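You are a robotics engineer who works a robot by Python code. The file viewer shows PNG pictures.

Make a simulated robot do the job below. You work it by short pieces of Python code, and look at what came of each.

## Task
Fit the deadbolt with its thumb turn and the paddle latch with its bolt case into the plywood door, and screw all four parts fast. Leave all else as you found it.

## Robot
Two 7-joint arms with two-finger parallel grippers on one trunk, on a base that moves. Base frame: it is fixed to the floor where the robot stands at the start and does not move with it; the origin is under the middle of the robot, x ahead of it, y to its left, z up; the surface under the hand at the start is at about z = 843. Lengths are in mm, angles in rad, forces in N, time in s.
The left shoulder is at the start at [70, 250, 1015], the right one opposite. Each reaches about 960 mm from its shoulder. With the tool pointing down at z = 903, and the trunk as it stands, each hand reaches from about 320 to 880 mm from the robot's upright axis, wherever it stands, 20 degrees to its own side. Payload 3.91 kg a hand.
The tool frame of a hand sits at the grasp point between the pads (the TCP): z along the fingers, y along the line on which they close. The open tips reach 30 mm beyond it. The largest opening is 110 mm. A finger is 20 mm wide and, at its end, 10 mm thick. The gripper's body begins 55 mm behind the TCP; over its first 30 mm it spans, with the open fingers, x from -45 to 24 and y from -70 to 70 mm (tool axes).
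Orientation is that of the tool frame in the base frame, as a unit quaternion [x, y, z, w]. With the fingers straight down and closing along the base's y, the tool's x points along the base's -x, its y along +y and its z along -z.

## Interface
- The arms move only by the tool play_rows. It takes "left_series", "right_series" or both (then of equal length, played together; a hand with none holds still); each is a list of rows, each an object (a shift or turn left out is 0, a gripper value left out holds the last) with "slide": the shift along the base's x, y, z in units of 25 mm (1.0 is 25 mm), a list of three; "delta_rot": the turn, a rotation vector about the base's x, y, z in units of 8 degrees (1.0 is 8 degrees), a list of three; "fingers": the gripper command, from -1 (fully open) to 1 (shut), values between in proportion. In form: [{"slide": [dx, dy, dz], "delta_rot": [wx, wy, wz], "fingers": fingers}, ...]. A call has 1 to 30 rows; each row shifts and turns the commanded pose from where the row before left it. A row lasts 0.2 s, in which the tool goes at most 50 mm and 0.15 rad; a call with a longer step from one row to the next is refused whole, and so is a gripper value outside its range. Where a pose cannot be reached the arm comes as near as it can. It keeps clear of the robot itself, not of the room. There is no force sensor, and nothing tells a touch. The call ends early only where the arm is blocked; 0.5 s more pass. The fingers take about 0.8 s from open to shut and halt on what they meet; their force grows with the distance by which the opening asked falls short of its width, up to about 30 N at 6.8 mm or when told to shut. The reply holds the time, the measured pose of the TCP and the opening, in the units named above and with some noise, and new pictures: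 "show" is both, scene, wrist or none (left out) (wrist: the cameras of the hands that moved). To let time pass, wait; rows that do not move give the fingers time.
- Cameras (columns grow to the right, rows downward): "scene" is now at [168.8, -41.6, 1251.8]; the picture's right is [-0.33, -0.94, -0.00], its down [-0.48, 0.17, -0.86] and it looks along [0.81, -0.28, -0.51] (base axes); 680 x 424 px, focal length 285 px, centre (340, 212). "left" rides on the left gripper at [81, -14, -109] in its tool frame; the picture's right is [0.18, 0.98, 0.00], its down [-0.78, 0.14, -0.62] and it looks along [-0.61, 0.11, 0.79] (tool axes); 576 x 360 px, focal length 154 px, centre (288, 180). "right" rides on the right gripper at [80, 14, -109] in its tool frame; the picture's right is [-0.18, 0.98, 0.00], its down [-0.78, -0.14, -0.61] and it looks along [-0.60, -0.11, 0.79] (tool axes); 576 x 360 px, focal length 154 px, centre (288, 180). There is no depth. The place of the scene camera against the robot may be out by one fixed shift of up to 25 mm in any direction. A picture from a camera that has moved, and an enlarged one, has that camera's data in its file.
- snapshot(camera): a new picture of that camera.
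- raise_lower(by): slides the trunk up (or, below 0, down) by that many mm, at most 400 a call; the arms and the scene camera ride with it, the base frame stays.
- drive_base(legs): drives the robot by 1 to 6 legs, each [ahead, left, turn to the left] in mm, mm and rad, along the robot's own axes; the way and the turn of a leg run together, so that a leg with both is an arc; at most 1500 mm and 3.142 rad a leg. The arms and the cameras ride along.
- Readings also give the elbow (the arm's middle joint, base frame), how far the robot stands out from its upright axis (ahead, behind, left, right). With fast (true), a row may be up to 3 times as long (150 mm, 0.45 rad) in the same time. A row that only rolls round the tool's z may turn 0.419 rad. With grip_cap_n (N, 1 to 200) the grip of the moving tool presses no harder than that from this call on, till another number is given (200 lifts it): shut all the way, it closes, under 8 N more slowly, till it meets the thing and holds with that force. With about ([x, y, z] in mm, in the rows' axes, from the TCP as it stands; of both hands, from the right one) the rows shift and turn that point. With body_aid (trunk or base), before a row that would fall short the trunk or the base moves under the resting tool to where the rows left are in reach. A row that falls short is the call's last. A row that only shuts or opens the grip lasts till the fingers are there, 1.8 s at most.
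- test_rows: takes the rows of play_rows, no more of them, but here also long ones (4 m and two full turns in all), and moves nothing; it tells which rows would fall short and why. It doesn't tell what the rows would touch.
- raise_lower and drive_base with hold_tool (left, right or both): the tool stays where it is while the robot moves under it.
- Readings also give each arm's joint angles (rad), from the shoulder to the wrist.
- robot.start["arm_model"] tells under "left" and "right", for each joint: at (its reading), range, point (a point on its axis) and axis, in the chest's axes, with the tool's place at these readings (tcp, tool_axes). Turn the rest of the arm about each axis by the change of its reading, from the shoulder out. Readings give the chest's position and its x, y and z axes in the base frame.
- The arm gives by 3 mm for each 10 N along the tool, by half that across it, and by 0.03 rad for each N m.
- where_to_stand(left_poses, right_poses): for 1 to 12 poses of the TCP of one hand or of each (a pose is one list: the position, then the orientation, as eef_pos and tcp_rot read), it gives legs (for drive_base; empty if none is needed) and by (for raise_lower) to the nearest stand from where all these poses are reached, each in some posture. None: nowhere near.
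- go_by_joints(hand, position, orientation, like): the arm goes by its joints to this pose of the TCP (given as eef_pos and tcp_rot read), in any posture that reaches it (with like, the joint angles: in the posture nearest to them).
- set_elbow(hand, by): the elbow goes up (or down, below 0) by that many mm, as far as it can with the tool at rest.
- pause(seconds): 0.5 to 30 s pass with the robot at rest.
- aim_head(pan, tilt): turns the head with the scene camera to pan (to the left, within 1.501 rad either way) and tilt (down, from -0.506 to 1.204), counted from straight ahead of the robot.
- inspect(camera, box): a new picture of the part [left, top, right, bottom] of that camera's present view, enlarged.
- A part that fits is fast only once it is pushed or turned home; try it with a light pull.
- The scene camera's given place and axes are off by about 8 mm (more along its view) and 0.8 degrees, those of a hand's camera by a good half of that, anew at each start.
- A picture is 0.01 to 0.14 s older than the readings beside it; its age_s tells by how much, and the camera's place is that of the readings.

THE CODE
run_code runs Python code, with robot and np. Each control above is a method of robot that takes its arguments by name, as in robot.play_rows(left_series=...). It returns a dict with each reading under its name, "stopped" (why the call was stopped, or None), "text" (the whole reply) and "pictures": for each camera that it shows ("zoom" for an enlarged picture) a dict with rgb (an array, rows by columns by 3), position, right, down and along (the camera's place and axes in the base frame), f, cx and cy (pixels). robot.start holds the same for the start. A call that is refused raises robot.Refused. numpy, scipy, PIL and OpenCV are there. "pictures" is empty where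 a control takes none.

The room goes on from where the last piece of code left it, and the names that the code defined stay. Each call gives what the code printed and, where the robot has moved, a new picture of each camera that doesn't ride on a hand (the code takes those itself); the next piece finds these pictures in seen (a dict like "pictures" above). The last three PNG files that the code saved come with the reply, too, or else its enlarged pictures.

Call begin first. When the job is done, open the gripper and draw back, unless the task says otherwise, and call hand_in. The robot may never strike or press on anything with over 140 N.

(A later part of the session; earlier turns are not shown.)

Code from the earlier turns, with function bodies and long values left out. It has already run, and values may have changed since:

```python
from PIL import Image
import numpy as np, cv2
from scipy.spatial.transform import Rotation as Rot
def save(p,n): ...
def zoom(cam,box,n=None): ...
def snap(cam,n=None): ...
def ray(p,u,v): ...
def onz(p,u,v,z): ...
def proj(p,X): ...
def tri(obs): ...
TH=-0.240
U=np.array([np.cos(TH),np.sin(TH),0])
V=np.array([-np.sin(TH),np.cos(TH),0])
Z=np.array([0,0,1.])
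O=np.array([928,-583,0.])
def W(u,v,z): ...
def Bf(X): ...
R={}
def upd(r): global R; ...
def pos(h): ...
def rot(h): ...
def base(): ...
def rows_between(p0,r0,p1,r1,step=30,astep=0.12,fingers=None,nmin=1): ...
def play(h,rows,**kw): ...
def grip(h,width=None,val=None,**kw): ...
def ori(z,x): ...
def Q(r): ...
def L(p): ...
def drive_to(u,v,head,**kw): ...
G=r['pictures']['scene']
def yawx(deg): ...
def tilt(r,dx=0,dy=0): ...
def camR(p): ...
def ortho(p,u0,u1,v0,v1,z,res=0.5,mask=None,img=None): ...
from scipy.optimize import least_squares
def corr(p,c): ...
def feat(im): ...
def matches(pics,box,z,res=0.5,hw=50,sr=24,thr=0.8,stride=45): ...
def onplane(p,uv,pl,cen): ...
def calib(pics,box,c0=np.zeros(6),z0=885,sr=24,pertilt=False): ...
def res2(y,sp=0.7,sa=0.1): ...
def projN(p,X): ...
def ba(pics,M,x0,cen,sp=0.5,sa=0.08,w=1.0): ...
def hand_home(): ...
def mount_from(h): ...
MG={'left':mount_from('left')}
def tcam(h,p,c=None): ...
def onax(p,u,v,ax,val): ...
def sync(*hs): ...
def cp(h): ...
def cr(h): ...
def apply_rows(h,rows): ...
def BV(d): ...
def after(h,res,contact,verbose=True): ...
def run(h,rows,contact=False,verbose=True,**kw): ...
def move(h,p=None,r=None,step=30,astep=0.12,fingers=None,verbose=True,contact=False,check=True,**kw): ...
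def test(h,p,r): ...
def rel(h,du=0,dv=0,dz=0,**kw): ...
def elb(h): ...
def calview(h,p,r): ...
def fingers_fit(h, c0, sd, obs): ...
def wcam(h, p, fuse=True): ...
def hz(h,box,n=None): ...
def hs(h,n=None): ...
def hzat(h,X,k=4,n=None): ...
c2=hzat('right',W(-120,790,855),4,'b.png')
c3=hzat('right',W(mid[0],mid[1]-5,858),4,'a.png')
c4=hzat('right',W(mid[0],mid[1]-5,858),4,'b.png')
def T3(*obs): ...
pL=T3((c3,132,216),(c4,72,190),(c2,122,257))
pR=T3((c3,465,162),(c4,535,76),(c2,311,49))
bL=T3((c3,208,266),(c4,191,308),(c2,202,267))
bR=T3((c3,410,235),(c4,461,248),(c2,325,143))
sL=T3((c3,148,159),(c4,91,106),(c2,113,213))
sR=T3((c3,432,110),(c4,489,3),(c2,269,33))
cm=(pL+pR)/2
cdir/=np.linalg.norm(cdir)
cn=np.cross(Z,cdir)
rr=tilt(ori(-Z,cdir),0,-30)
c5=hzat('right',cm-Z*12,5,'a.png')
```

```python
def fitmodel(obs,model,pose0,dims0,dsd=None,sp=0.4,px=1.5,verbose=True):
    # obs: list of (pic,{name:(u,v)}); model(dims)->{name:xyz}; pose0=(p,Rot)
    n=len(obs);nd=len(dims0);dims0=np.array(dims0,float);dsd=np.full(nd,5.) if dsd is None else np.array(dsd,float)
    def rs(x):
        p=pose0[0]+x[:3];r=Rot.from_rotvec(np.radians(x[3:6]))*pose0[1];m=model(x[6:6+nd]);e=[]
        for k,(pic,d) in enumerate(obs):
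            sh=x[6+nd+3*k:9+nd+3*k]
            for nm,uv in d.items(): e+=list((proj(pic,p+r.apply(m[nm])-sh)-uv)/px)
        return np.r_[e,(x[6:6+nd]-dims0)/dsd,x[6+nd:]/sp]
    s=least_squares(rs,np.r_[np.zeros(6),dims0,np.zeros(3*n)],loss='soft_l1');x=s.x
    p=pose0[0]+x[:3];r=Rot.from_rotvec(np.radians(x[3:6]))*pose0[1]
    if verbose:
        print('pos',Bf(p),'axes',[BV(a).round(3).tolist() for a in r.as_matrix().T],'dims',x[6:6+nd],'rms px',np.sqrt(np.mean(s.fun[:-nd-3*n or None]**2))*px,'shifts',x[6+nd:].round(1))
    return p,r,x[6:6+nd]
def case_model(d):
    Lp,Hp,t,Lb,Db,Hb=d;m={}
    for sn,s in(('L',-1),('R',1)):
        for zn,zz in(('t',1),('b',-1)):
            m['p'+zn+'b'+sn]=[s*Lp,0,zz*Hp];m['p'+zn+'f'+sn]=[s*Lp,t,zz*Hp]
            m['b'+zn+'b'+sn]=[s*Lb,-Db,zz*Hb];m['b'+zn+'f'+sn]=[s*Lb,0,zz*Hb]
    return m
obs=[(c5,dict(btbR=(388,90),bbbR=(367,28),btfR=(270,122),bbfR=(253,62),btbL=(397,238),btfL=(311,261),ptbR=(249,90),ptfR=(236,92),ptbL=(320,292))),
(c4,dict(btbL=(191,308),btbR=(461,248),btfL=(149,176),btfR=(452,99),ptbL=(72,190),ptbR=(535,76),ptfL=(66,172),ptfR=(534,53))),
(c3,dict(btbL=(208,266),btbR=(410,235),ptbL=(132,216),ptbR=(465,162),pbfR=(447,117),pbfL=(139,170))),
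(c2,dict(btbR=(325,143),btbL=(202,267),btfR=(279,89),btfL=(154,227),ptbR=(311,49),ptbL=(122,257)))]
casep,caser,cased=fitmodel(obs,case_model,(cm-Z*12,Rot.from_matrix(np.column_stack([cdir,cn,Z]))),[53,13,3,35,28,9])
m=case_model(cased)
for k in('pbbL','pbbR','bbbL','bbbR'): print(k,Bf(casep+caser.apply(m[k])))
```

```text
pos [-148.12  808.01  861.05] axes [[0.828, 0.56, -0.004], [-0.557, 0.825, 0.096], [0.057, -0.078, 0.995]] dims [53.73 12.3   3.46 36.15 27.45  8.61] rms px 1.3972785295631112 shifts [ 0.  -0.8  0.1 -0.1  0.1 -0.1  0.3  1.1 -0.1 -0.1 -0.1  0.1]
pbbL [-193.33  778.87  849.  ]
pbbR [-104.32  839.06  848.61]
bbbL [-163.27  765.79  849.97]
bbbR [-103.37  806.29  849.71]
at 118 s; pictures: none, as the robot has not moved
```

```python
ca,cn_,cw=caser.as_matrix().T
rg=ori(-cw,cn_); pg=casep+cn_*5+cw*21.5
move('right',cm+Z*110,ori(-Z,yawx(-10)))
move('right',pg+cw*60,rg)
move('right',pg+cw*27,rg,step=15)
c6=hz('right',[208,105,400,225],'a.png')
def toolpt(h,X): return cr(h).inv().apply(np.array(X)-cp(h))
def draw(p,pts,n,col=(255,0,0)):
    im=p['rgb'].copy()
    for X in pts:
        u,v=proj(p,X); cv2.circle(im,(int(round((u-0.5)*16)),int(round((v-0.5)*16))),24,col,1,cv2.LINE_AA,4)
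    Image.fromarray(im).save(n)
draw(c6,[casep+caser.apply(v) for k,v in m.items()],'b.png')
```

```text
right cmd [-147.53  807.2   984.32] meas-cmd [-1.54  0.11  0.08] deg [ 0.09 -0.24 -0.17] w 110.0 t 120.6
right cmd [-146.26  805.79  942.65] meas-cmd [-1.22 -0.36 -0.45] deg [-0.07 -0.18  0.08] w 110.0 t 122.5
right cmd [-148.15  808.35  909.8 ] meas-cmd [-0.12 -0.54 -0.7 ] deg [-0.14 -0.02 -0.07] w 110.0 t 123.4
at 123 s; pictures: scene, a.png, b.png
```

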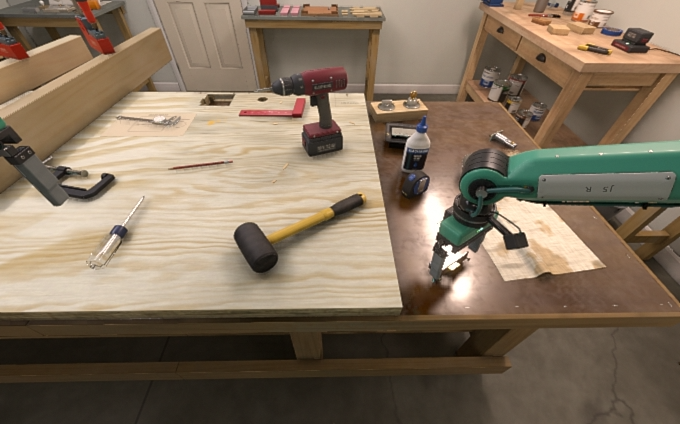

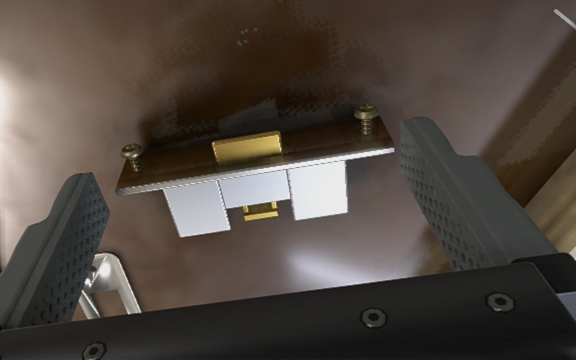

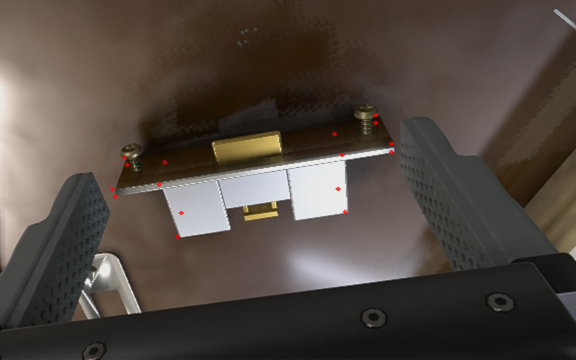

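```python
a=onax(c6['tool'],117,195,2,36.2);b=onax(c6['tool'],394,152,2,36.2);print(a,b,(a+b)/2)
dy=(a+b)[1]/2
pg=pg+rg.apply([0,dy,0])
move('right',pg+cw*27,rg)
move('right',pg+cw*17,rg,step=5)
c7=hz('right',[208,115,400,235],'a.png')
```

```text
[ -5.44 -52.89  36.2 ] [-6.   55.34 36.2 ] [-5.72  1.23 36.2 ]
right cmd [-147.13  809.04  909.8 ] meas-cmd [-1.06 -0.29 -0.5 ] deg [-0.14 -0.02 -0.07] w 110.0 t 124.0
right cmd [-147.7   809.82  899.85] meas-cmd [ 0.05  0.1  -1.25] deg [-0.15 -0.02 -0.16] w 110.0 t 124.7
at 125 s; pictures: scene, a.png
```

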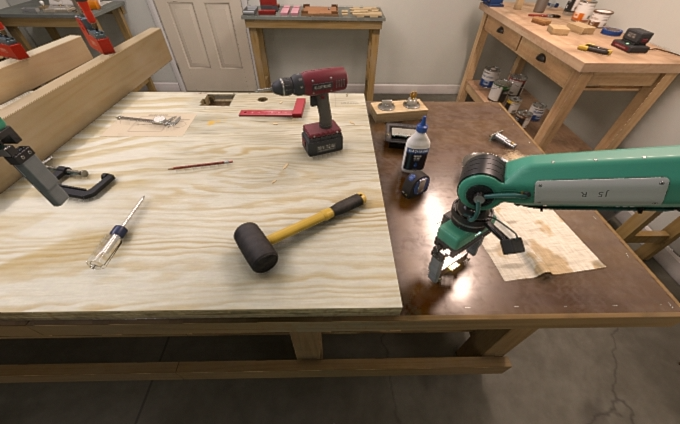

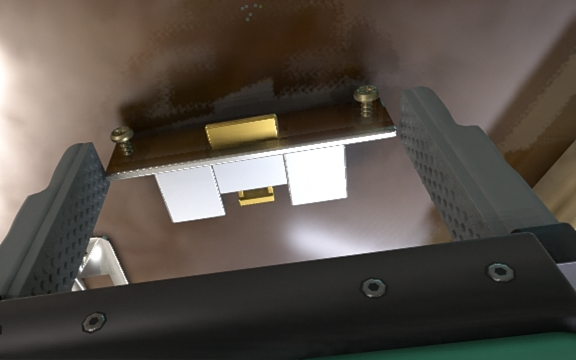

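```python
move('right',pg,rg,step=4)
grip('right',val=1)
c8=hz('right',[208,125,400,245],'a.png')
move('right',pg+Z*20,rg,step=6)
move('right',pg+Z*100,rg,step=20)
c9=hz('right',[208,125,400,245],'b.png')
```

```text
right cmd [-148.67  811.14  882.93] meas-cmd [-0.63 -1.22 -0.23] deg [-0.15 -0.02 -0.16] w 110.0 t 126.0
right width 107.6
right cmd [-148.67  811.14  902.93] meas-cmd [ 0.03 -0.13  1.37] deg [-0.04 -0.06 -0.17] w 107.6 t 128.3
right cmd [-148.67  811.14  982.93] meas-cmd [-0.33  0.09  0.27] deg [-0.04 -0.06 -0.17] w 107.6 t 129.5
at 129 s; pictures: scene, a.png, b.png
```

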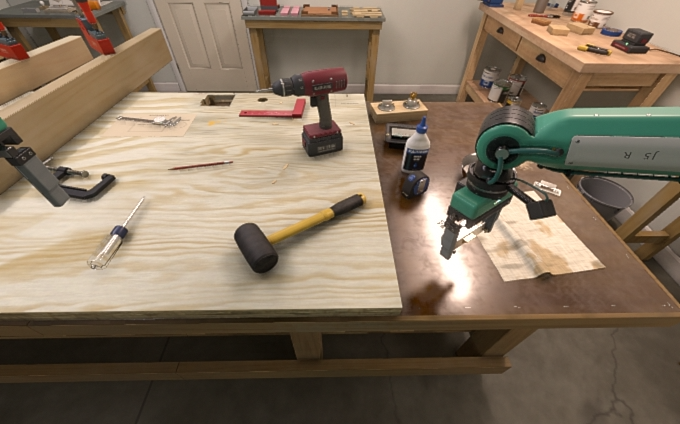

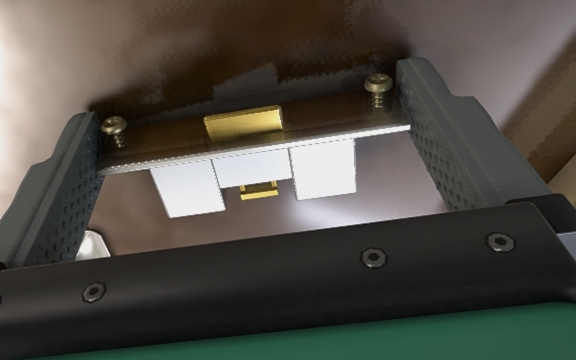

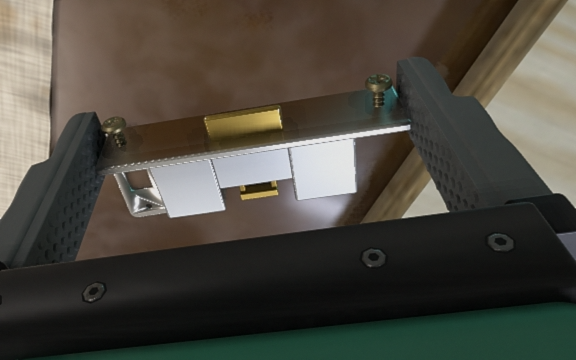

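```python
move('right',W(-100,850,1120),ori(-Z,yawx(20)))
move('left',W(598,720,1000),ori(-Z,V)); elb('left')
d1=hzat('left',W(598,730,898),2,'a.png')
move('left',W(560,730,990),ori(-Z,yawx(70))); elb('left')
d2=hzat('left',W(598,730,898),2,'b.png')
```

```text
right cmd [-100.  850. 1120.] meas-cmd [-1.17  0.94  0.9 ] deg [0.36 0.2  0.24] w 107.6 t 131.1
left cmd [ 598.  720. 1000.] meas-cmd [-4.9   0.64  3.4 ] deg [-0.05 -0.25  0.35] w 109.6 t 133.6
  resync left [-4.9   0.64  3.4 ] [-0.11 -0.23  0.35]
left joints [1.529, 1.211, -1.484, 1.616, 1.553, -1.618, 0.407] elbow [ 715.59 1073.26 1177.  ]
left cmd [560. 730. 990.] meas-cmd [ 1.64 -1.11 -1.7 ] deg [-0.12 -0.11  0.03] w 109.6 t 136.2
left joints [1.501, 1.203, -1.491, 1.693, 1.545, -1.587, 1.709] elbow [ 719.11 1068.56 1172.6 ]
at 136 s; pictures: scene, a.png, b.png
```

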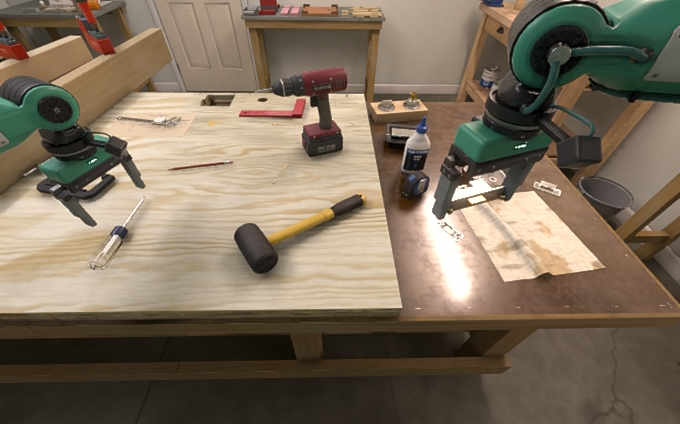

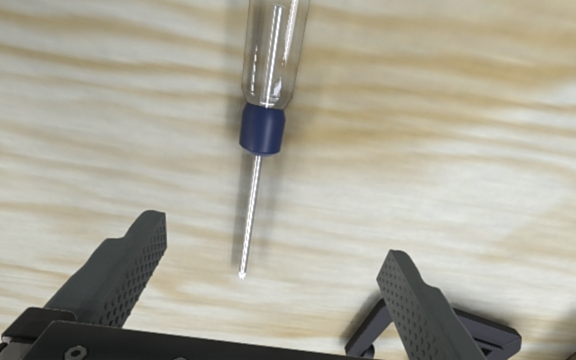

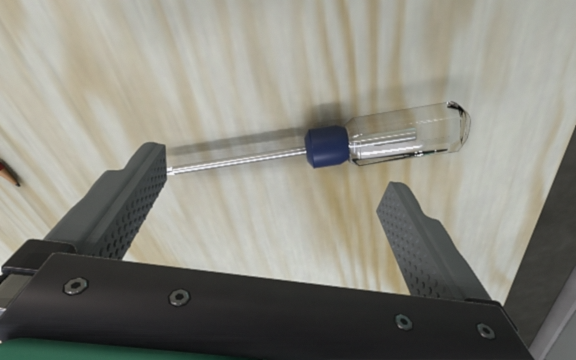

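```python
move('left',W(590,775,960),ori(-Z,V))
d3=hzat('left',W(592,790,898),4,'a.png')
move('left',W(595,650,950),ori(-Z,yawx(50)))
d4=hzat('left',W(598,630,898),5,'b.png')
def line_from(views):
    # views: (pic,(u,v),(u,v)) two picture points on the line each
    Ns=[];ds=[]
    for p,a,b in views:
        o,da=ray(p,*a);_,db=ray(p,*b);n=np.cross(da,db);n/=np.linalg.norm(n);Ns.append(n);ds.append(n@o)
    Ns=np.array(Ns);d=np.linalg.svd(Ns)[2][-1]
    X=np.linalg.lstsq(np.vstack([Ns,d]),np.r_[ds,d@views[0][0]['position']],rcond=None)[0]
    return X,d
def online(p,u,v,X,d):
    o,e=ray(p,u,v);t=np.linalg.lstsq(np.c_[d,-e],o-X,rcond=None)[0];return X+d*t[0]
X,d=line_from([(d1,(243,270),(277,8)),(d2,(170,171),(415,134))]);print(BV(d))
for nm,(p,u,v) in dict(tip=(d1,242,279),cf=(d2,306,150),cr=(d2,349,144),butt=(d2,470,126)).items(): print(nm,Bf(online(p,u,v,X,d)))
```

```text
left cmd [590. 775. 960.] meas-cmd [ 1.5  -1.12 -1.4 ] deg [ 0.41 -0.03 -0.63] w 109.6 t 138.8
left cmd [595. 650. 950.] meas-cmd [ 1.38 -1.24 -1.9 ] deg [0.05 0.22 0.01] w 109.6 t 140.8
[-0.01  1.    0.02]
tip [576.04 641.21 896.73]
cf [575.21 745.28 899.25]
cr [574.98 774.18 899.95]
butt [574.37 850.45 901.8 ]
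at 141 s; pictures: scene, a.png, b.png
```

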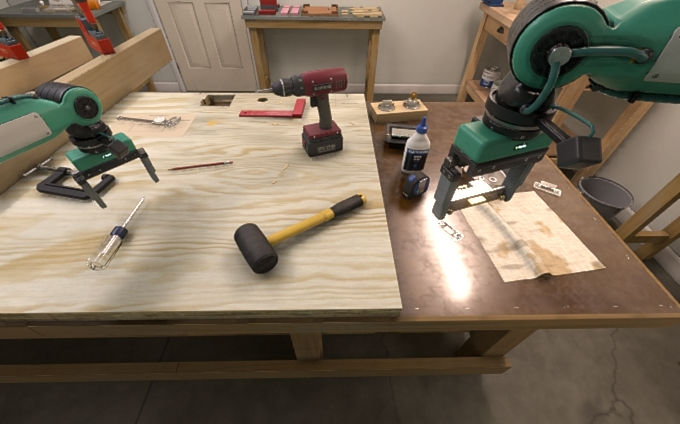

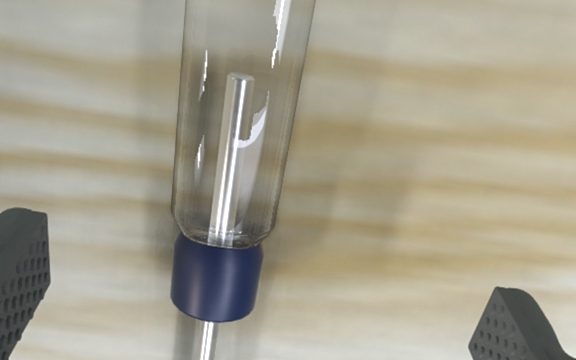

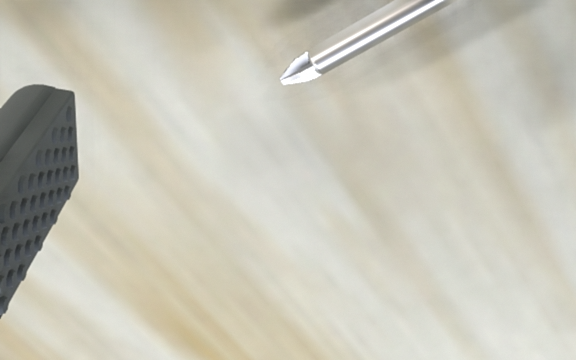

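```python
X,d=line_from([(d1,(243,270),(277,8)),(d2,(170,171),(415,134)),(d3,(205,359),(240,76)),(d4,(281,82),(430,1))]);d*=np.sign(d@V);print(BV(d))
sd_tip=online(d4,281,82,X,d); sd_cf=online(d2,306,150,X,d); sd_cr=online(d2,349,144,X,d); sd_butt=online(d2,470,126,X,d)
print(Bf(sd_tip),Bf(sd_cf),Bf(sd_cr),Bf(sd_butt))
print('widths',Bf(onz(d3,171,288,899)),Bf(onz(d3,257,297,899)),Bf(onz(d3,181,80,900)),Bf(onz(d3,305,85,900)))
SD_HOME=dict(tip=sd_tip,butt=sd_butt,d=d)
gp=(sd_cf+sd_cr)/2+d*2
rg=ori(-Z,d)
pg=np.array([gp[0],gp[1],885+3+30])
move('left',pg+Z*45,rg,fingers=0)
d5=hz('left',[208,75,400,195],'a.png')
a=onax(d5['tool'],*proj(d5,gp),2,63); print(a)
draw(d5,[sd_tip,sd_cf,sd_cr,sd_butt],'a.png')
```

```text
[-0.01  1.    0.03]
[576.04 641.47 896.97] [575.51 745.27 899.91] [575.36 774.1  900.72] [574.97 850.09 902.87]
widths [562.41 751.62 899.  ] [589.27 752.94 899.  ] [560.84 812.88 900.  ] [591.62 817.01 900.  ]
left cmd [575.43 761.68 963.  ] meas-cmd [ 1.43 -0.34 -1.5 ] deg [-0.  -0.  -0.1] w 55.0 t 142.7
[-0.44 -0.56 63.  ]
at 143 s; pictures: scene, a.png
```

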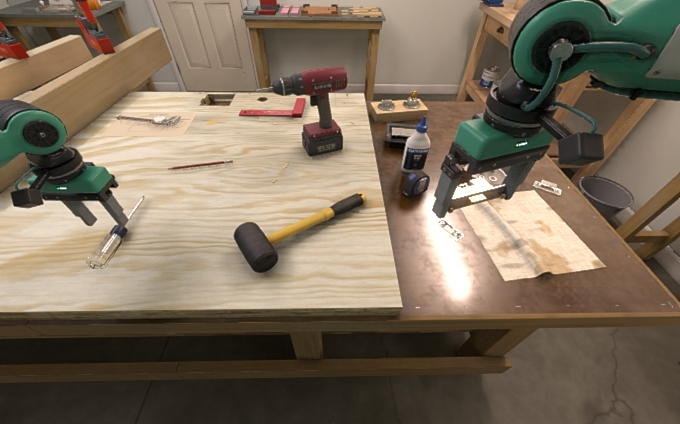

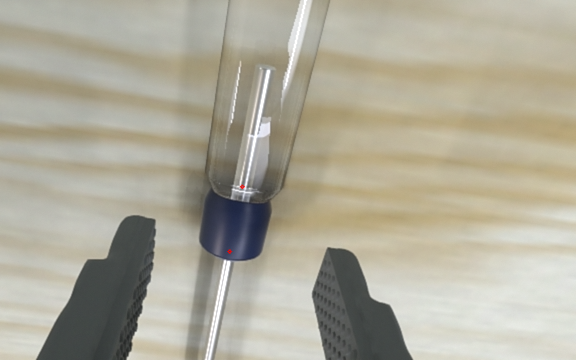

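```python
pg=pg-d*1
move('left',pg+Z*1,rg,step=10)
grip('left',val=1)
SD_HOME['grasp']=(cp('left'),cr('left'))
d6=hz('left',[208,95,400,215],'a.png')
move('left',pg+Z*30,rg,step=8)
move('left',pg+Z*150,rg,step=25)
d7=hz('left',[208,95,400,215],'b.png')
```

```text
left cmd [575.43 760.69 918.97] meas-cmd [-0.68  0.04 -0.77] deg [ 0.09 -0.07 -0.03] w 55.0 t 144.3
left width 26.3
left cmd [575.43 760.69 947.97] meas-cmd [ 0.33 -0.74  0.33] deg [ 0.32  0.04 -0.1 ] w 25.8 t 146.7
left cmd [ 575.43  760.69 1067.97] meas-cmd [-0.2   0.16 -0.07] deg [ 0.32  0.04 -0.1 ] w 25.8 t 148.3
at 148 s; pictures: scene, a.png, b.png
```

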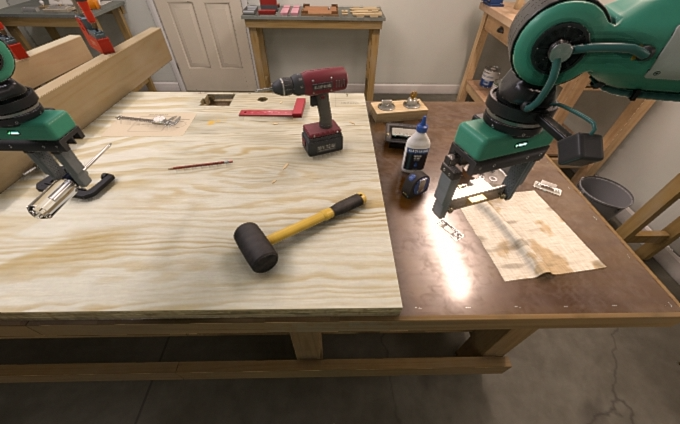

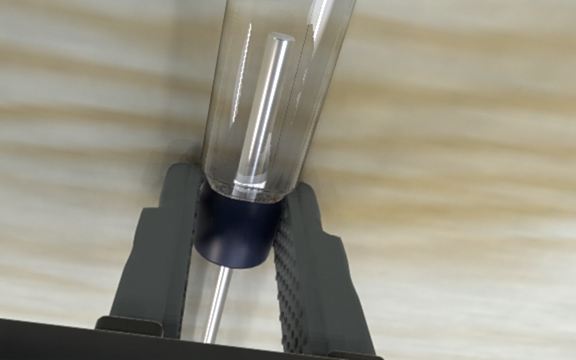

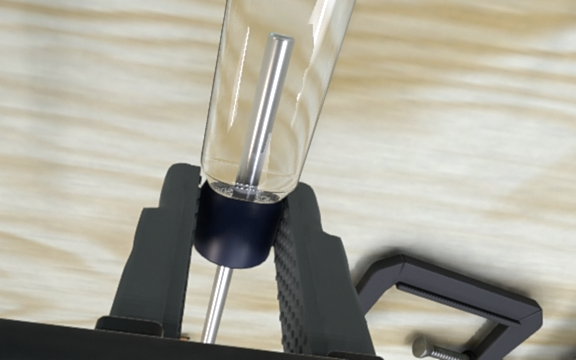

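```python
print('bucket',Bf(onz(G,580,197,280)),Bf(onz(G,552,195,280)),Bf(onz(G,608,202,280)),Bf(onz(G,570,183,280)),Bf(onz(G,590,212,280)))
move('left',W(330,760,1150),ori(-Z,V))
move('right',W(-90,760,1150),ori(-Z,V))
r=upd(robot.raise_lower(by=170)); sync(); print(R['stands out']); elb('left'); elb('right')
r=upd(robot.aim_head(pan=-1.0,tilt=0.7)); G2=r['pictures']['scene']
```

```text
bucket [-1433.53  -110.06   280.  ] [-1266.24  -132.83   280.  ] [-1580.07   -60.88   280.  ] [-1449.75  -246.57   280.  ] [-1413.56    21.76   280.  ]
left cmd [ 330.  760. 1150.] meas-cmd [ 2.4  -0.11  1.  ] deg [-0.25  0.05 -0.22] w 25.8 t 151.3
right cmd [ -90.  760. 1150.] meas-cmd [ 0.82 -0.12  0.4 ] deg [0.23 0.11 0.19] w 107.6 t 152.7
[594.0, 290.0, 611.0, 580.0]
left joints [1.777, 0.838, -1.405, 1.864, 1.794, -1.829, 1.059] elbow [ 632.98  954.42 1411.7 ]
right joints [2.162, 0.726, -1.904, 1.854, -1.138, 1.529, -2.098] elbow [-398.72  967.14 1520.7 ]
at 157 s; pictures: scene
```

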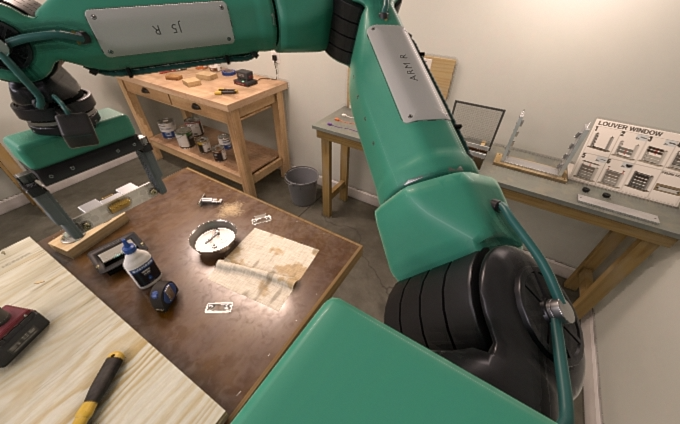

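```python
T3((G,580,197),(G2,302,175)); T3((G,627,316),(G2,362,247)); T3((G,567,85),(G2,241,110))
r=drive_to(-500,1340,-np.pi/2)
r=drive_to(-970,1330,-np.pi/2)
r=drive_to(-960,650,-np.pi/2)
r=upd(robot.aim_head(pan=0,tilt=0.85)); G3=r['pictures']['scene']
```

```text
[-2115.35  -689.06  -253.03] [16.5, 16.5]
[-648.94  866.61  784.65] [5.18, 5.18]
[-1564.23  -846.3    667.76] [16.79, 16.79]
base [-494.02 1346.88    0.  ] -1.582
base [-973.52 1325.69    0.  ] -1.567
base [-954.59  655.58    0.  ] -1.549
at 170 s; pictures: scene
```

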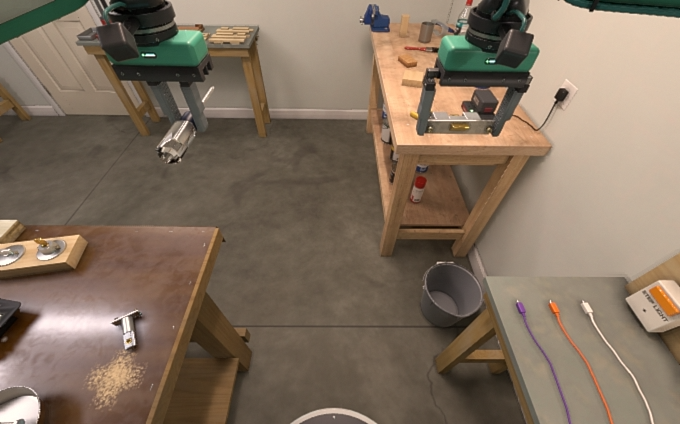

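```python
for n,(u,v,z) in dict(bucketL=(421,285,270),bucketBase=(420,308,0),FR=(219,228,849),b2=(397,146,890),b2leg=(380,255,0),leg=(251,370,0),rail=(249,332,150),tabC=(486,277,800),tleg=(435,368,0),farleg=(268,136,0),farleg2=(143,136,0),wall=(320,119,0)).items(): print(n,Bf(onz(G3,u,v,z)))
```

```text
bucketL [-1334.57  -154.27   270.  ]
bucketBase [-1386.28  -151.82     0.  ]
FR [-564.92  -41.16  849.  ]
b2 [-1154.29  -419.83   890.  ]
b2leg [-1188.51  -494.63     0.  ]
leg [-512.9   174.16    0.  ]
rail [-509.53   44.13  150.  ]
tabC [-1370.15    86.16   800.  ]
tleg [-1409.92   148.43     0.  ]
farleg [ -232.91 -1786.06     0.  ]
farleg2 [  940.31 -1763.7      0.  ]
wall [ -701.84 -2090.45     0.  ]
at 170 s; pictures: none, as the robot has not moved
```

```python
for (u,v) in [(-960,200),(-950,-60),(-858,-222),(-680,-480),(-350,-750)]:
    r=drive_to(u,v,-np.pi/2)
    if r['stopped']: break
else:
    r=drive_to(-350,-750,0.0)
    r=upd(robot.aim_head(pan=0.4,tilt=0.7)); G4=r['pictures']['scene']
```

```text
base [-960.8   208.49    0.  ] -1.573
base [-951.36  -54.71    0.  ] -1.585
base [-859.06 -226.6     0.  ] -1.567
base [-676.41 -475.31    0.  ] -1.573
base [-350.76 -750.07    0.  ] -1.572
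base [-350.06 -751.24    0.  ] 0.010999999999999982
at 190 s; pictures: scene
```

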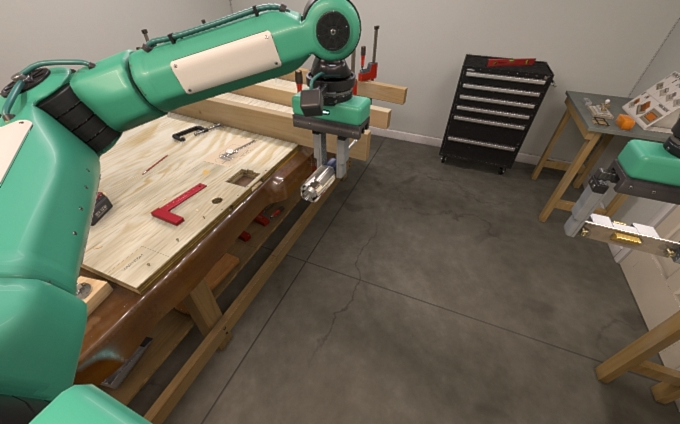

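```python
r=drive_to(-350,-750,np.pi/2)
r=drive_to(350,-640,np.pi/2)
r=upd(robot.raise_lower(by=-200)); sync()
r=upd(robot.aim_head(pan=0,tilt=0.7)); G5=r['pictures']['scene']
a=zoom('scene',[320,150,560,300],'a.png'); elb('left'); elb('right')
```

```text
base [-351.46 -748.91    0.  ] 1.575
base [ 354.94 -640.59    0.  ] 1.584
left joints [1.775, 0.838, -1.405, 1.862, 1.791, -1.829, 1.058] elbow [-184.43 -297.67 1212.6 ]
right joints [2.157, 0.728, -1.901, 1.855, -1.141, 1.531, -2.098] elbow [ 855.13 -299.21 1320.5 ]
at 202 s; pictures: scene, a.png
```

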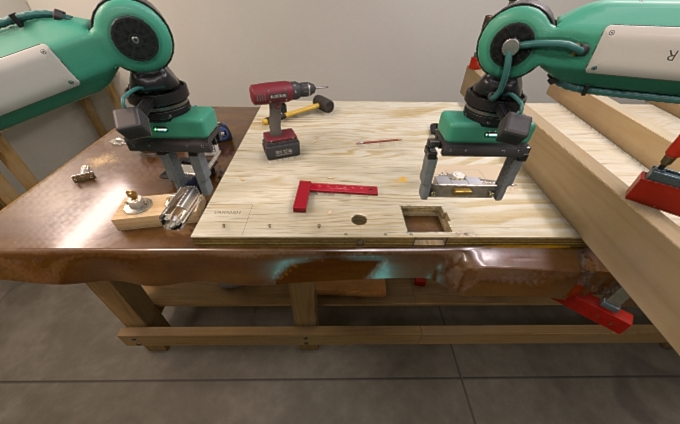

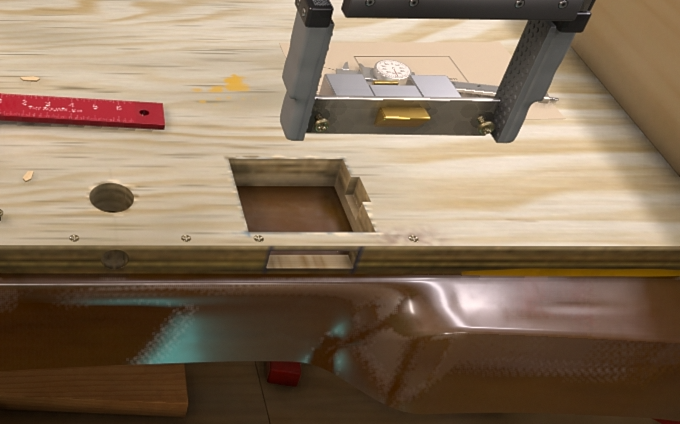

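```python
print('slot',Bf(onz(G5,429,241,875)),'bore',Bf(onz(G5,360,242,875)),'beam',Bf(onz(G5,584,244,885)),Bf(onz(G5,470,104,885)))
r=drive_to(230,-660,np.pi/2); sync()
move('right',W(570,-60,1010),ori(-Z,-V)); elb('right')
e1=hs('right','a.png'); e2=hzat('right',W(570,20,875),3,'b.png')
```

```text
slot [561.87   8.08 875.  ] bore [396.32   2.99 875.  ] beam [915.62  -7.37 885.  ] [957.4  902.88 885.  ]
base [ 226.83 -661.03    0.  ] 1.568
right cmd [ 570.  -60. 1010.] meas-cmd [-2.5  -0.74 -0.3 ] deg [ 0.02 -0.16 -0.06] w 107.6 t 206.9
right joints [1.997, 0.942, -2.019, 1.721, -1.346, 1.442, -2.435] elbow [ 789.8  -355.76 1245.6 ]
at 207 s; pictures: scene, a.png, b.png
```

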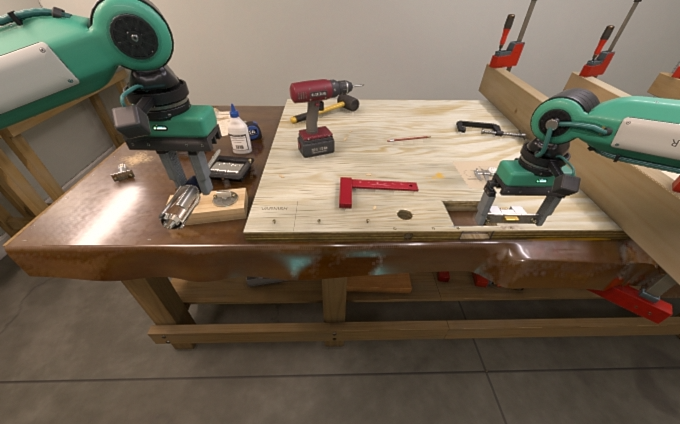

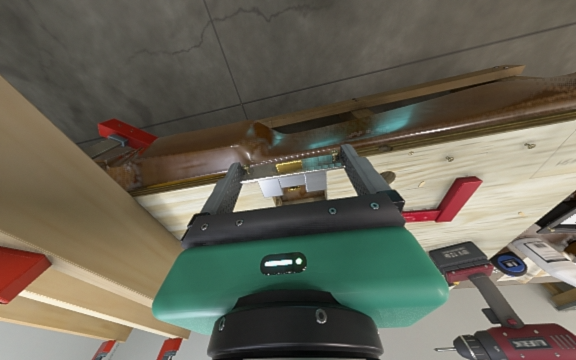

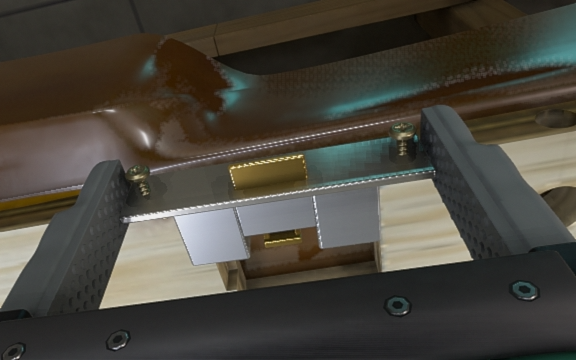

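```python
move('right',W(570,-20,975),tilt(ori(-Z,-V),0,-45)); elb('right')
e3=hzat('right',W(570,0,867),4,'a.png')
move('right',W(400,-20,975),tilt(ori(-Z,-V),0,-45)); elb('right')
e4=hzat('right',W(410,0,867),4,'b.png'); hs('right','c.png')
```

```text
right cmd [570. -20. 975.] meas-cmd [-2.13 -0.61  0.  ] deg [-0.12 -0.03  0.21] w 107.6 t 208.7
right joints [1.892, 1.119, -2.072, 2.028, -2.293, 0.901, -1.923] elbow [ 829.54 -407.91 1203.5 ]
right cmd [400. -20. 975.] meas-cmd [-0.16 -0.96  0.  ] deg [ 0.21 -0.02  0.29] w 107.6 t 210.5
right joints [1.812, 0.731, -1.979, 2.042, -2.358, 1.145, -1.566] elbow [ 730.53 -286.05 1220.2 ]
at 211 s; pictures: scene, a.png, b.png, c.png
```

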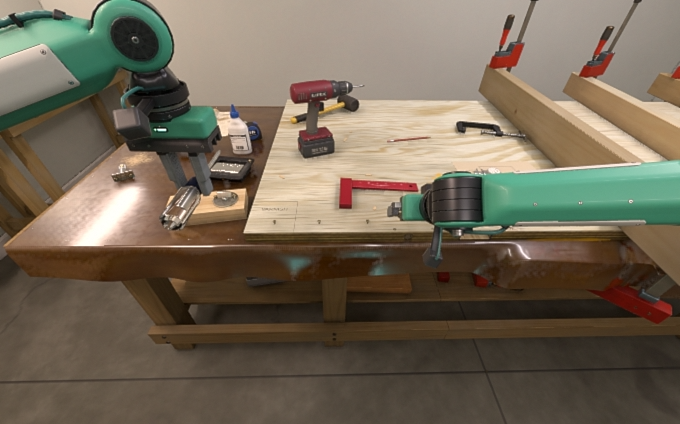

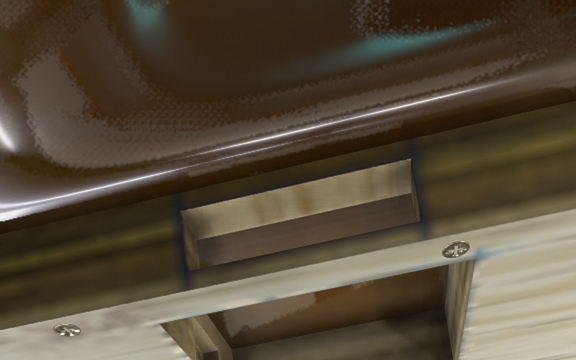

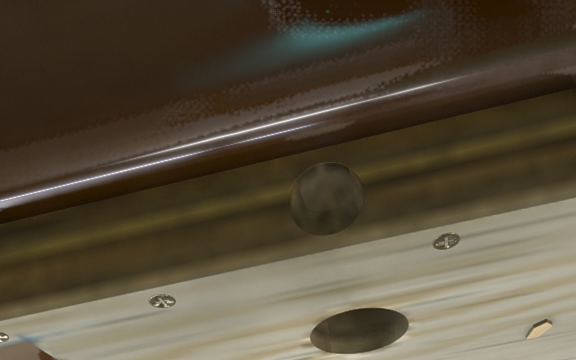

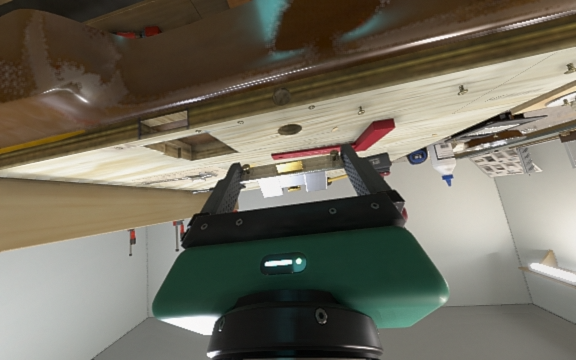

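```python
e5=hzat('right',W(570,10,867),4,'a.png')
move('right',W(520,-20,960),tilt(ori(-Z,-V),0,-45))
e6=hzat('right',W(410,10,867),4,'b.png')
move('right',W(575,110,1000),tilt(ori(-Z,-V),0,0))
e7=hzat('right',W(575,60,885),3,'c.png')
```

```text
right cmd [520. -20. 960.] meas-cmd [-1.   -1.14  0.1 ] deg [-0.01 -0.09 -0.26] w 107.6 t 212.1
right cmd [ 575.  110. 1000.] meas-cmd [-1.14  0.58  0.  ] deg [0.16 0.02 0.27] w 107.6 t 214.0
at 214 s; pictures: scene, a.png, b.png, c.png
```

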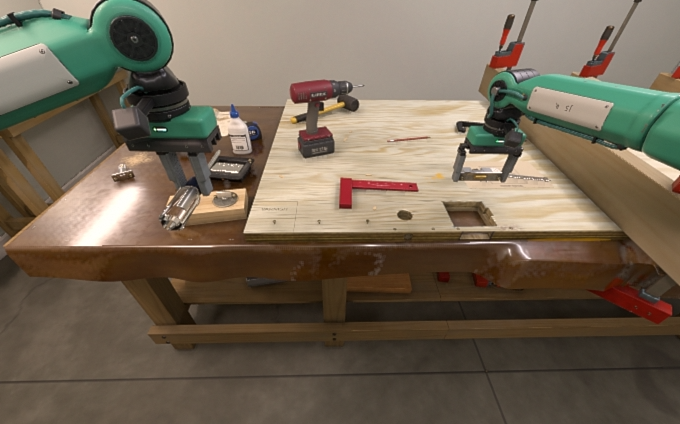

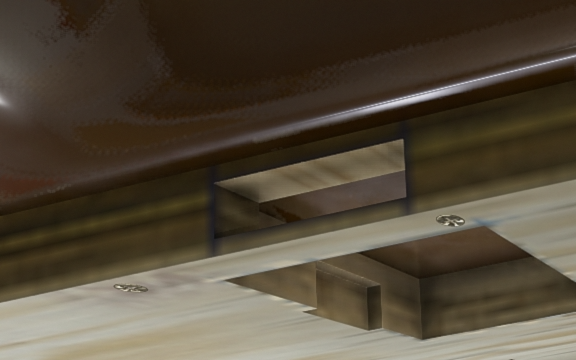

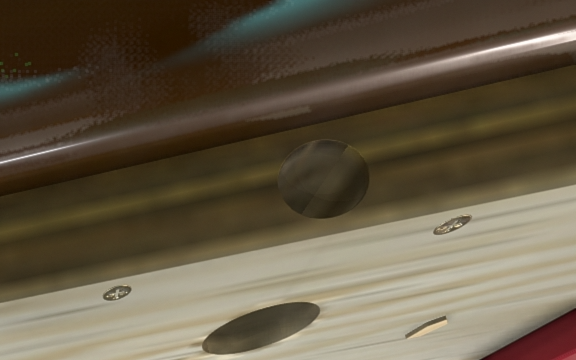

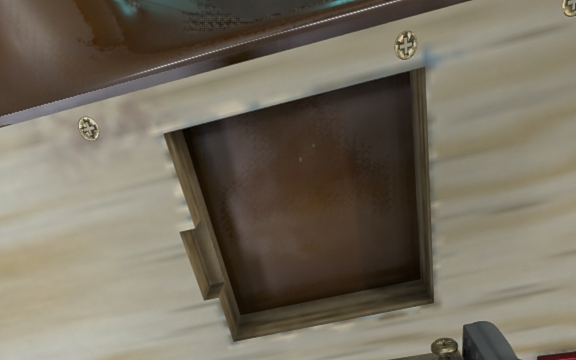

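```python
LM={}
LM['A']=T3((e3,67,330),(e5,130,288),(e7,89,128)); LM['B']=T3((e3,456,250),(e5,451,220),(e7,405,45))
LM['C']=T3((e4,162,301),(e6,117,293)); LM['D']=T3((e4,447,241),(e6,452,225))
print('slot')
sl=[T3((e3,180,211),(e5,214,184)),T3((e3,411,159),(e5,403,139)),T3((e3,420,221),(e5,406,198)),T3((e3,189,270),(e5,216,237))]
print('rect')
rc=[T3((e3,161,323),(e5,226,280),(e7,164,133)),T3((e3,475,259),(e5,487,226),(e7,426,67)),T3((e5,422,338),(e7,234,341))]
for uv in [(164,133),(426,67),(434,303),(234,341),(180,232),(203,300),(195,228),(220,297)]: print(Bf(onz(e7,*uv,885)))
print('bore'); bore=T3((e4,327,199),(e6,324,178)); hole=T3((e4,359,331),(e6,261,328))
print('edge top')
for p,pts in((e3,[(2,329),(574,209)]),(e4,[(2,317),(574,198)]),(e5,[(2,302),(574,180)]),(e6,[(2,300),(574,183)]),(e7,[(2,124),(460,3)])):
    print([Bf(onz(p,*uv,885)) for uv in pts])
```

```text
[655.2   26.29 883.89] [0.09, 0.79, 0.83]
[522.09  22.72 883.67] [0.34, 0.94, 1.14]
[459.6   21.59 883.83] [0.24, 0.24]
[364.38  19.48 883.43] [0.18, 0.18]
slot
[608.43  18.23 855.16] [0.37, 0.37]
[532.07  16.09 855.12] [0.08, 0.08]
[532.42  16.41 876.33] [0.24, 0.24]
[607.71  18.37 875.83] [0.03, 0.03]
rect
[624.35  33.95 883.5 ] [0.14, 1.29, 1.38]
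[514.53  31.06 883.38] [0.37, 1.1, 0.92]
[622.45 134.12 882.15] [0.7, 0.7]
[624.99  32.95 885.  ]
[515.43  30.27 885.  ]
[513.09 129.55 885.  ]
[622.22 132.28 885.  ]
[631.97  72.2  885.  ]
[631.72 106.55 885.  ]
[624.36  71.74 885.  ]
[622.53 106.55 885.  ]
bore
[399.52  12.29 866.04] [0.03, 0.03]
[398.15  70.02 883.66] [0.06, 0.06]
edge top
[array([672.48,  16.22, 885.  ]), array([488.71,  11.54, 885.  ])]
[array([509.39,  10.52, 885.  ]), array([328.32,   7.28, 885.  ])]
[array([695.96,  17.63, 885.  ]), array([470.01,  11.49, 885.  ])]
[array([495.43,  10.88, 885.  ]), array([343.11,   6.72, 885.  ])]
[array([690.57,  17.95, 885.  ]), array([502.73,  13.66, 885.  ])]
at 214 s; pictures: none, as the robot has not moved
```

```python
OLD=(O.copy(),U.copy(),V.copy(),TH)
def Wold(u,v,z): return OLD[0]+OLD[1]*u+OLD[2]*v+Z*z
slot=np.mean(sl,axis=0)
TH=-0.240+0.026
U=np.array([np.cos(TH),np.sin(TH),0]);V=np.array([-np.sin(TH),np.cos(TH),0])
O=slot-U*570; O[2]=0
for n,X in [('slot',slot),('bore',bore),('hole',hole)]+list(LM.items())+[('rc',x) for x in rc]: print(n,Bf(X))
move('right',W(570,-70,960),ori(-Z,-V))
k1=hz('right',[228,130,380,225],'a.png')
```

```text
slot [570.    -0.   865.61]
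bore [399.29  -0.55 866.04]
hole [399.43  57.2  883.66]
A [655.25   6.8  883.89]
B [522.09   6.7  883.67]
C [459.59   7.18 883.83]
D [364.35   7.55 883.43]
rc [624.61  15.26 883.5 ]
rc [514.75  15.22 883.38]
rc [625.31 115.45 882.15]
right cmd [570. -70. 960.] meas-cmd [-0.91  0.16 -0.2 ] deg [0.07 0.09 0.08] w 107.6 t 215.9
at 216 s; pictures: scene, a.png
```

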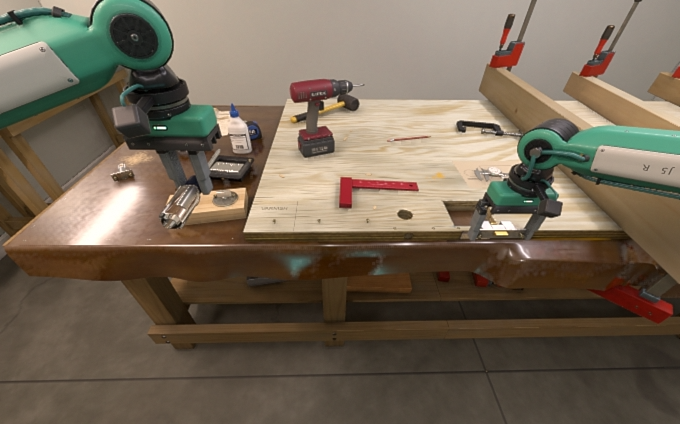

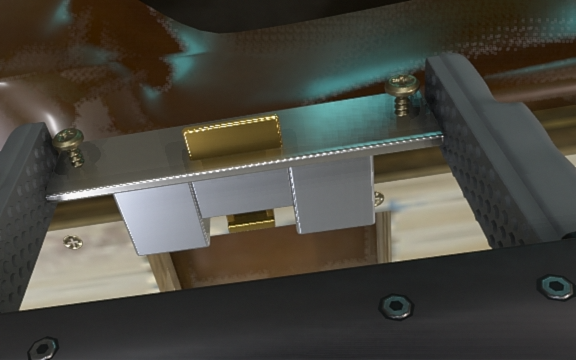

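```python
R0=Rot.from_matrix(np.column_stack([[0,1,0],[1,0,0],[0,0,-1]]))
_Bf,_BV=Bf,BV
def fit_tool(obs,model,pose0,dims,dsd,**kw):
    p,r,d=fitmodel(obs,model,pose0,dims,dsd,sp=0.01,verbose=False,**kw)
    print('tool pos',p,'rot vs nominal',np.degrees((r*pose0[1].inv()).as_rotvec()),'dims',d); return p,r,d
pin,rin,_=fit_tool([(k1['tool'],dict(btbL=(136,255),btbR=(374,223),ptbL=(47,202),ptbR=(443,143),ptfR=(443,136),ptfL=(46,196),pbfR=(421,88))),
  (c9['tool'],dict(btbL=(169,218),btbR=(356,192),ptbL=(99,176),ptbR=(411,131)))],case_model,(np.array([-5.7,0,21.5]),R0),cased,[.3,.2,.2,.3,.3,.3])
Rcase=Rot.from_matrix(np.column_stack([-U,-V,Z]))
rh=Rcase*R0.inv()
def case_hand(v,du=0,dz=0): return W(570+du,v,865.7+dz)-rh.apply(pin)
move('right',case_hand(-45,dz=30),rh)
move('right',case_hand(-34),rh,step=10)
k2=hz('right',[228,130,380,225],'a.png')
draw(k2,sl+[LM['A'],LM['B']]+rc,'a.png')
r=upd(robot.aim_head(pan=-0.45,tilt=0.75)); G6=r['pictures']['scene']
def szat(X,k=6,n=None,P=None):
    P=P or snap('scene'); uv=proj(P,X); w,hh=680/k,424/k; l=np.clip(uv[0]-w/2,0,680-w); tp=np.clip(uv[1]-hh/2,0,424-hh)
    return zoom('scene',[round(l),round(tp),round(l)+round(w),round(tp)+round(hh)],n)
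szat(W(570,-10,870),6,'b.png')
```

```text
tool pos [-4.63 -0.12 21.68] rot vs nominal [-0.51  0.56 -0.08] dims [53.73 12.26  3.32 36.2  27.44  8.64]
right cmd [569.88 -49.63 917.38] meas-cmd [-0.4   1.06 -0.78] deg [0.07 0.09 0.08] w 107.6 t 216.7
right cmd [569.88 -38.63 887.38] meas-cmd [0.61 1.43 0.92] deg [0.07 0.09 0.08] w 107.6 t 217.9
at 219 s; pictures: scene, a.png, b.png
```

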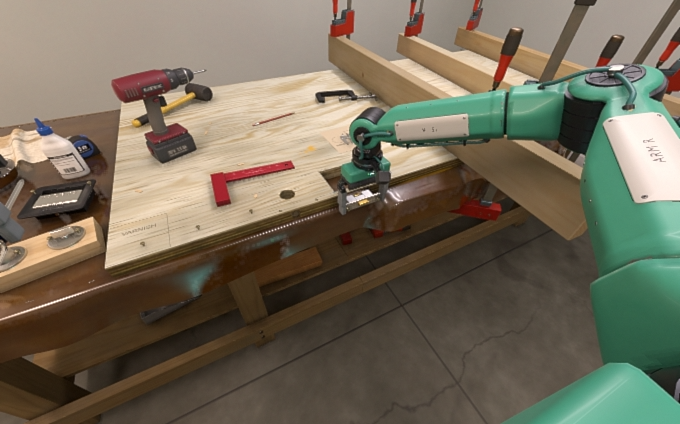

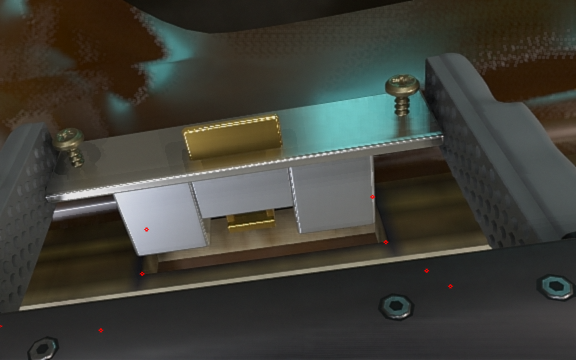

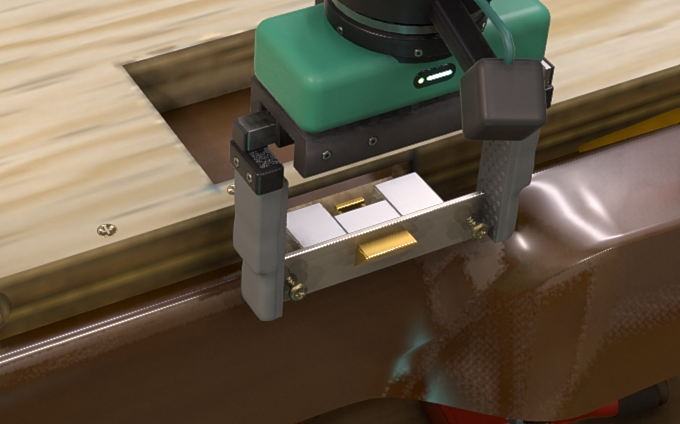

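```python
move('right',case_hand(-22),rh,step=2,contact=True)
k3=hz('right',[228,130,380,225],'a.png')
szat(W(570,-10,870),6,'b.png')
```

```text
right cmd [569.88 -26.63 887.38] meas-cmd [ 0.42 -7.33 -0.28] deg [-0.91  0.15 -0.33] w 107.6 t 220.6
at 221 s; pictures: scene, a.png, b.png
```

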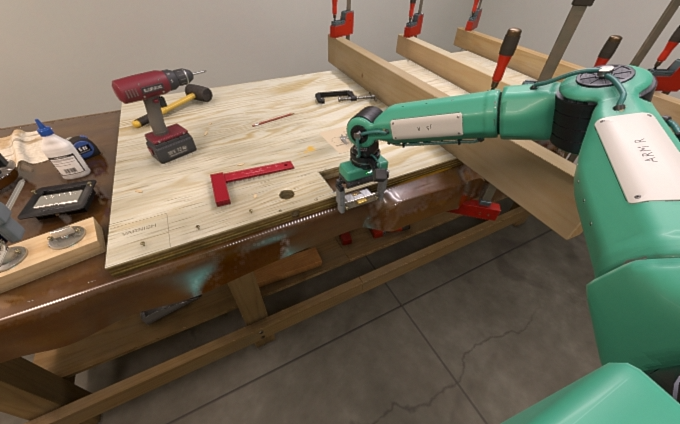

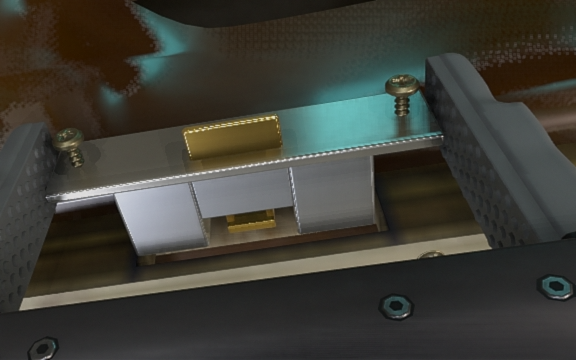

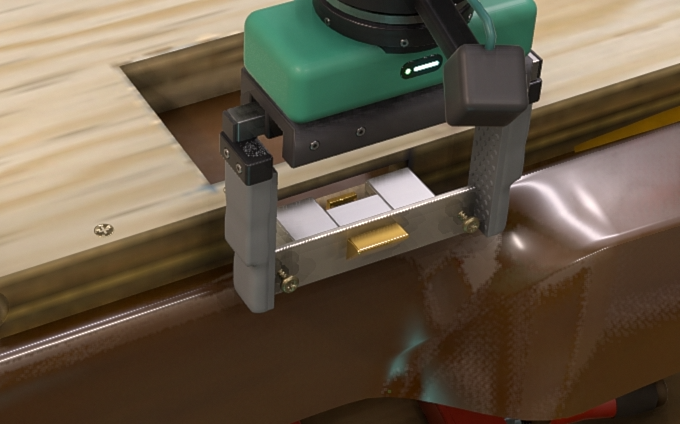

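```python
move('right',case_hand(-31),rh,step=3,contact=True)
k4=hz('right',[250,160,346,220],'a.png')
t=k3['tool']
print('case back corners',pin+rin.apply(m['btbL']),pin+rin.apply(m['btbR']),pin+rin.apply(m['bbbL']))
xb=(pin+rin.apply(m['btbL']))[0]
print('k3 slot top',onax(t,140,264,0,xb),onax(t,385,231,0,xb), 'door top',onax(t,20,296,0,xb),onax(t,487,231,0,xb))
draw(k4,sl,'b.png')
```

```text
right cmd [569.88 -35.63 887.38] meas-cmd [ 1.5   0.47 -0.38] deg [0.07 0.09 0.24] w 107.6 t 221.9
case back corners [-32.21 -36.3   13.67] [-32.11  35.99  13.03] [-32.04 -36.15  30.88]
k3 slot top [-32.21 -35.12   9.5 ] [-32.21  38.33   9.34] door top [-32.21 -71.73   2.76] [-32.21  65.1    3.84]
at 222 s; pictures: scene, a.png, b.png
```

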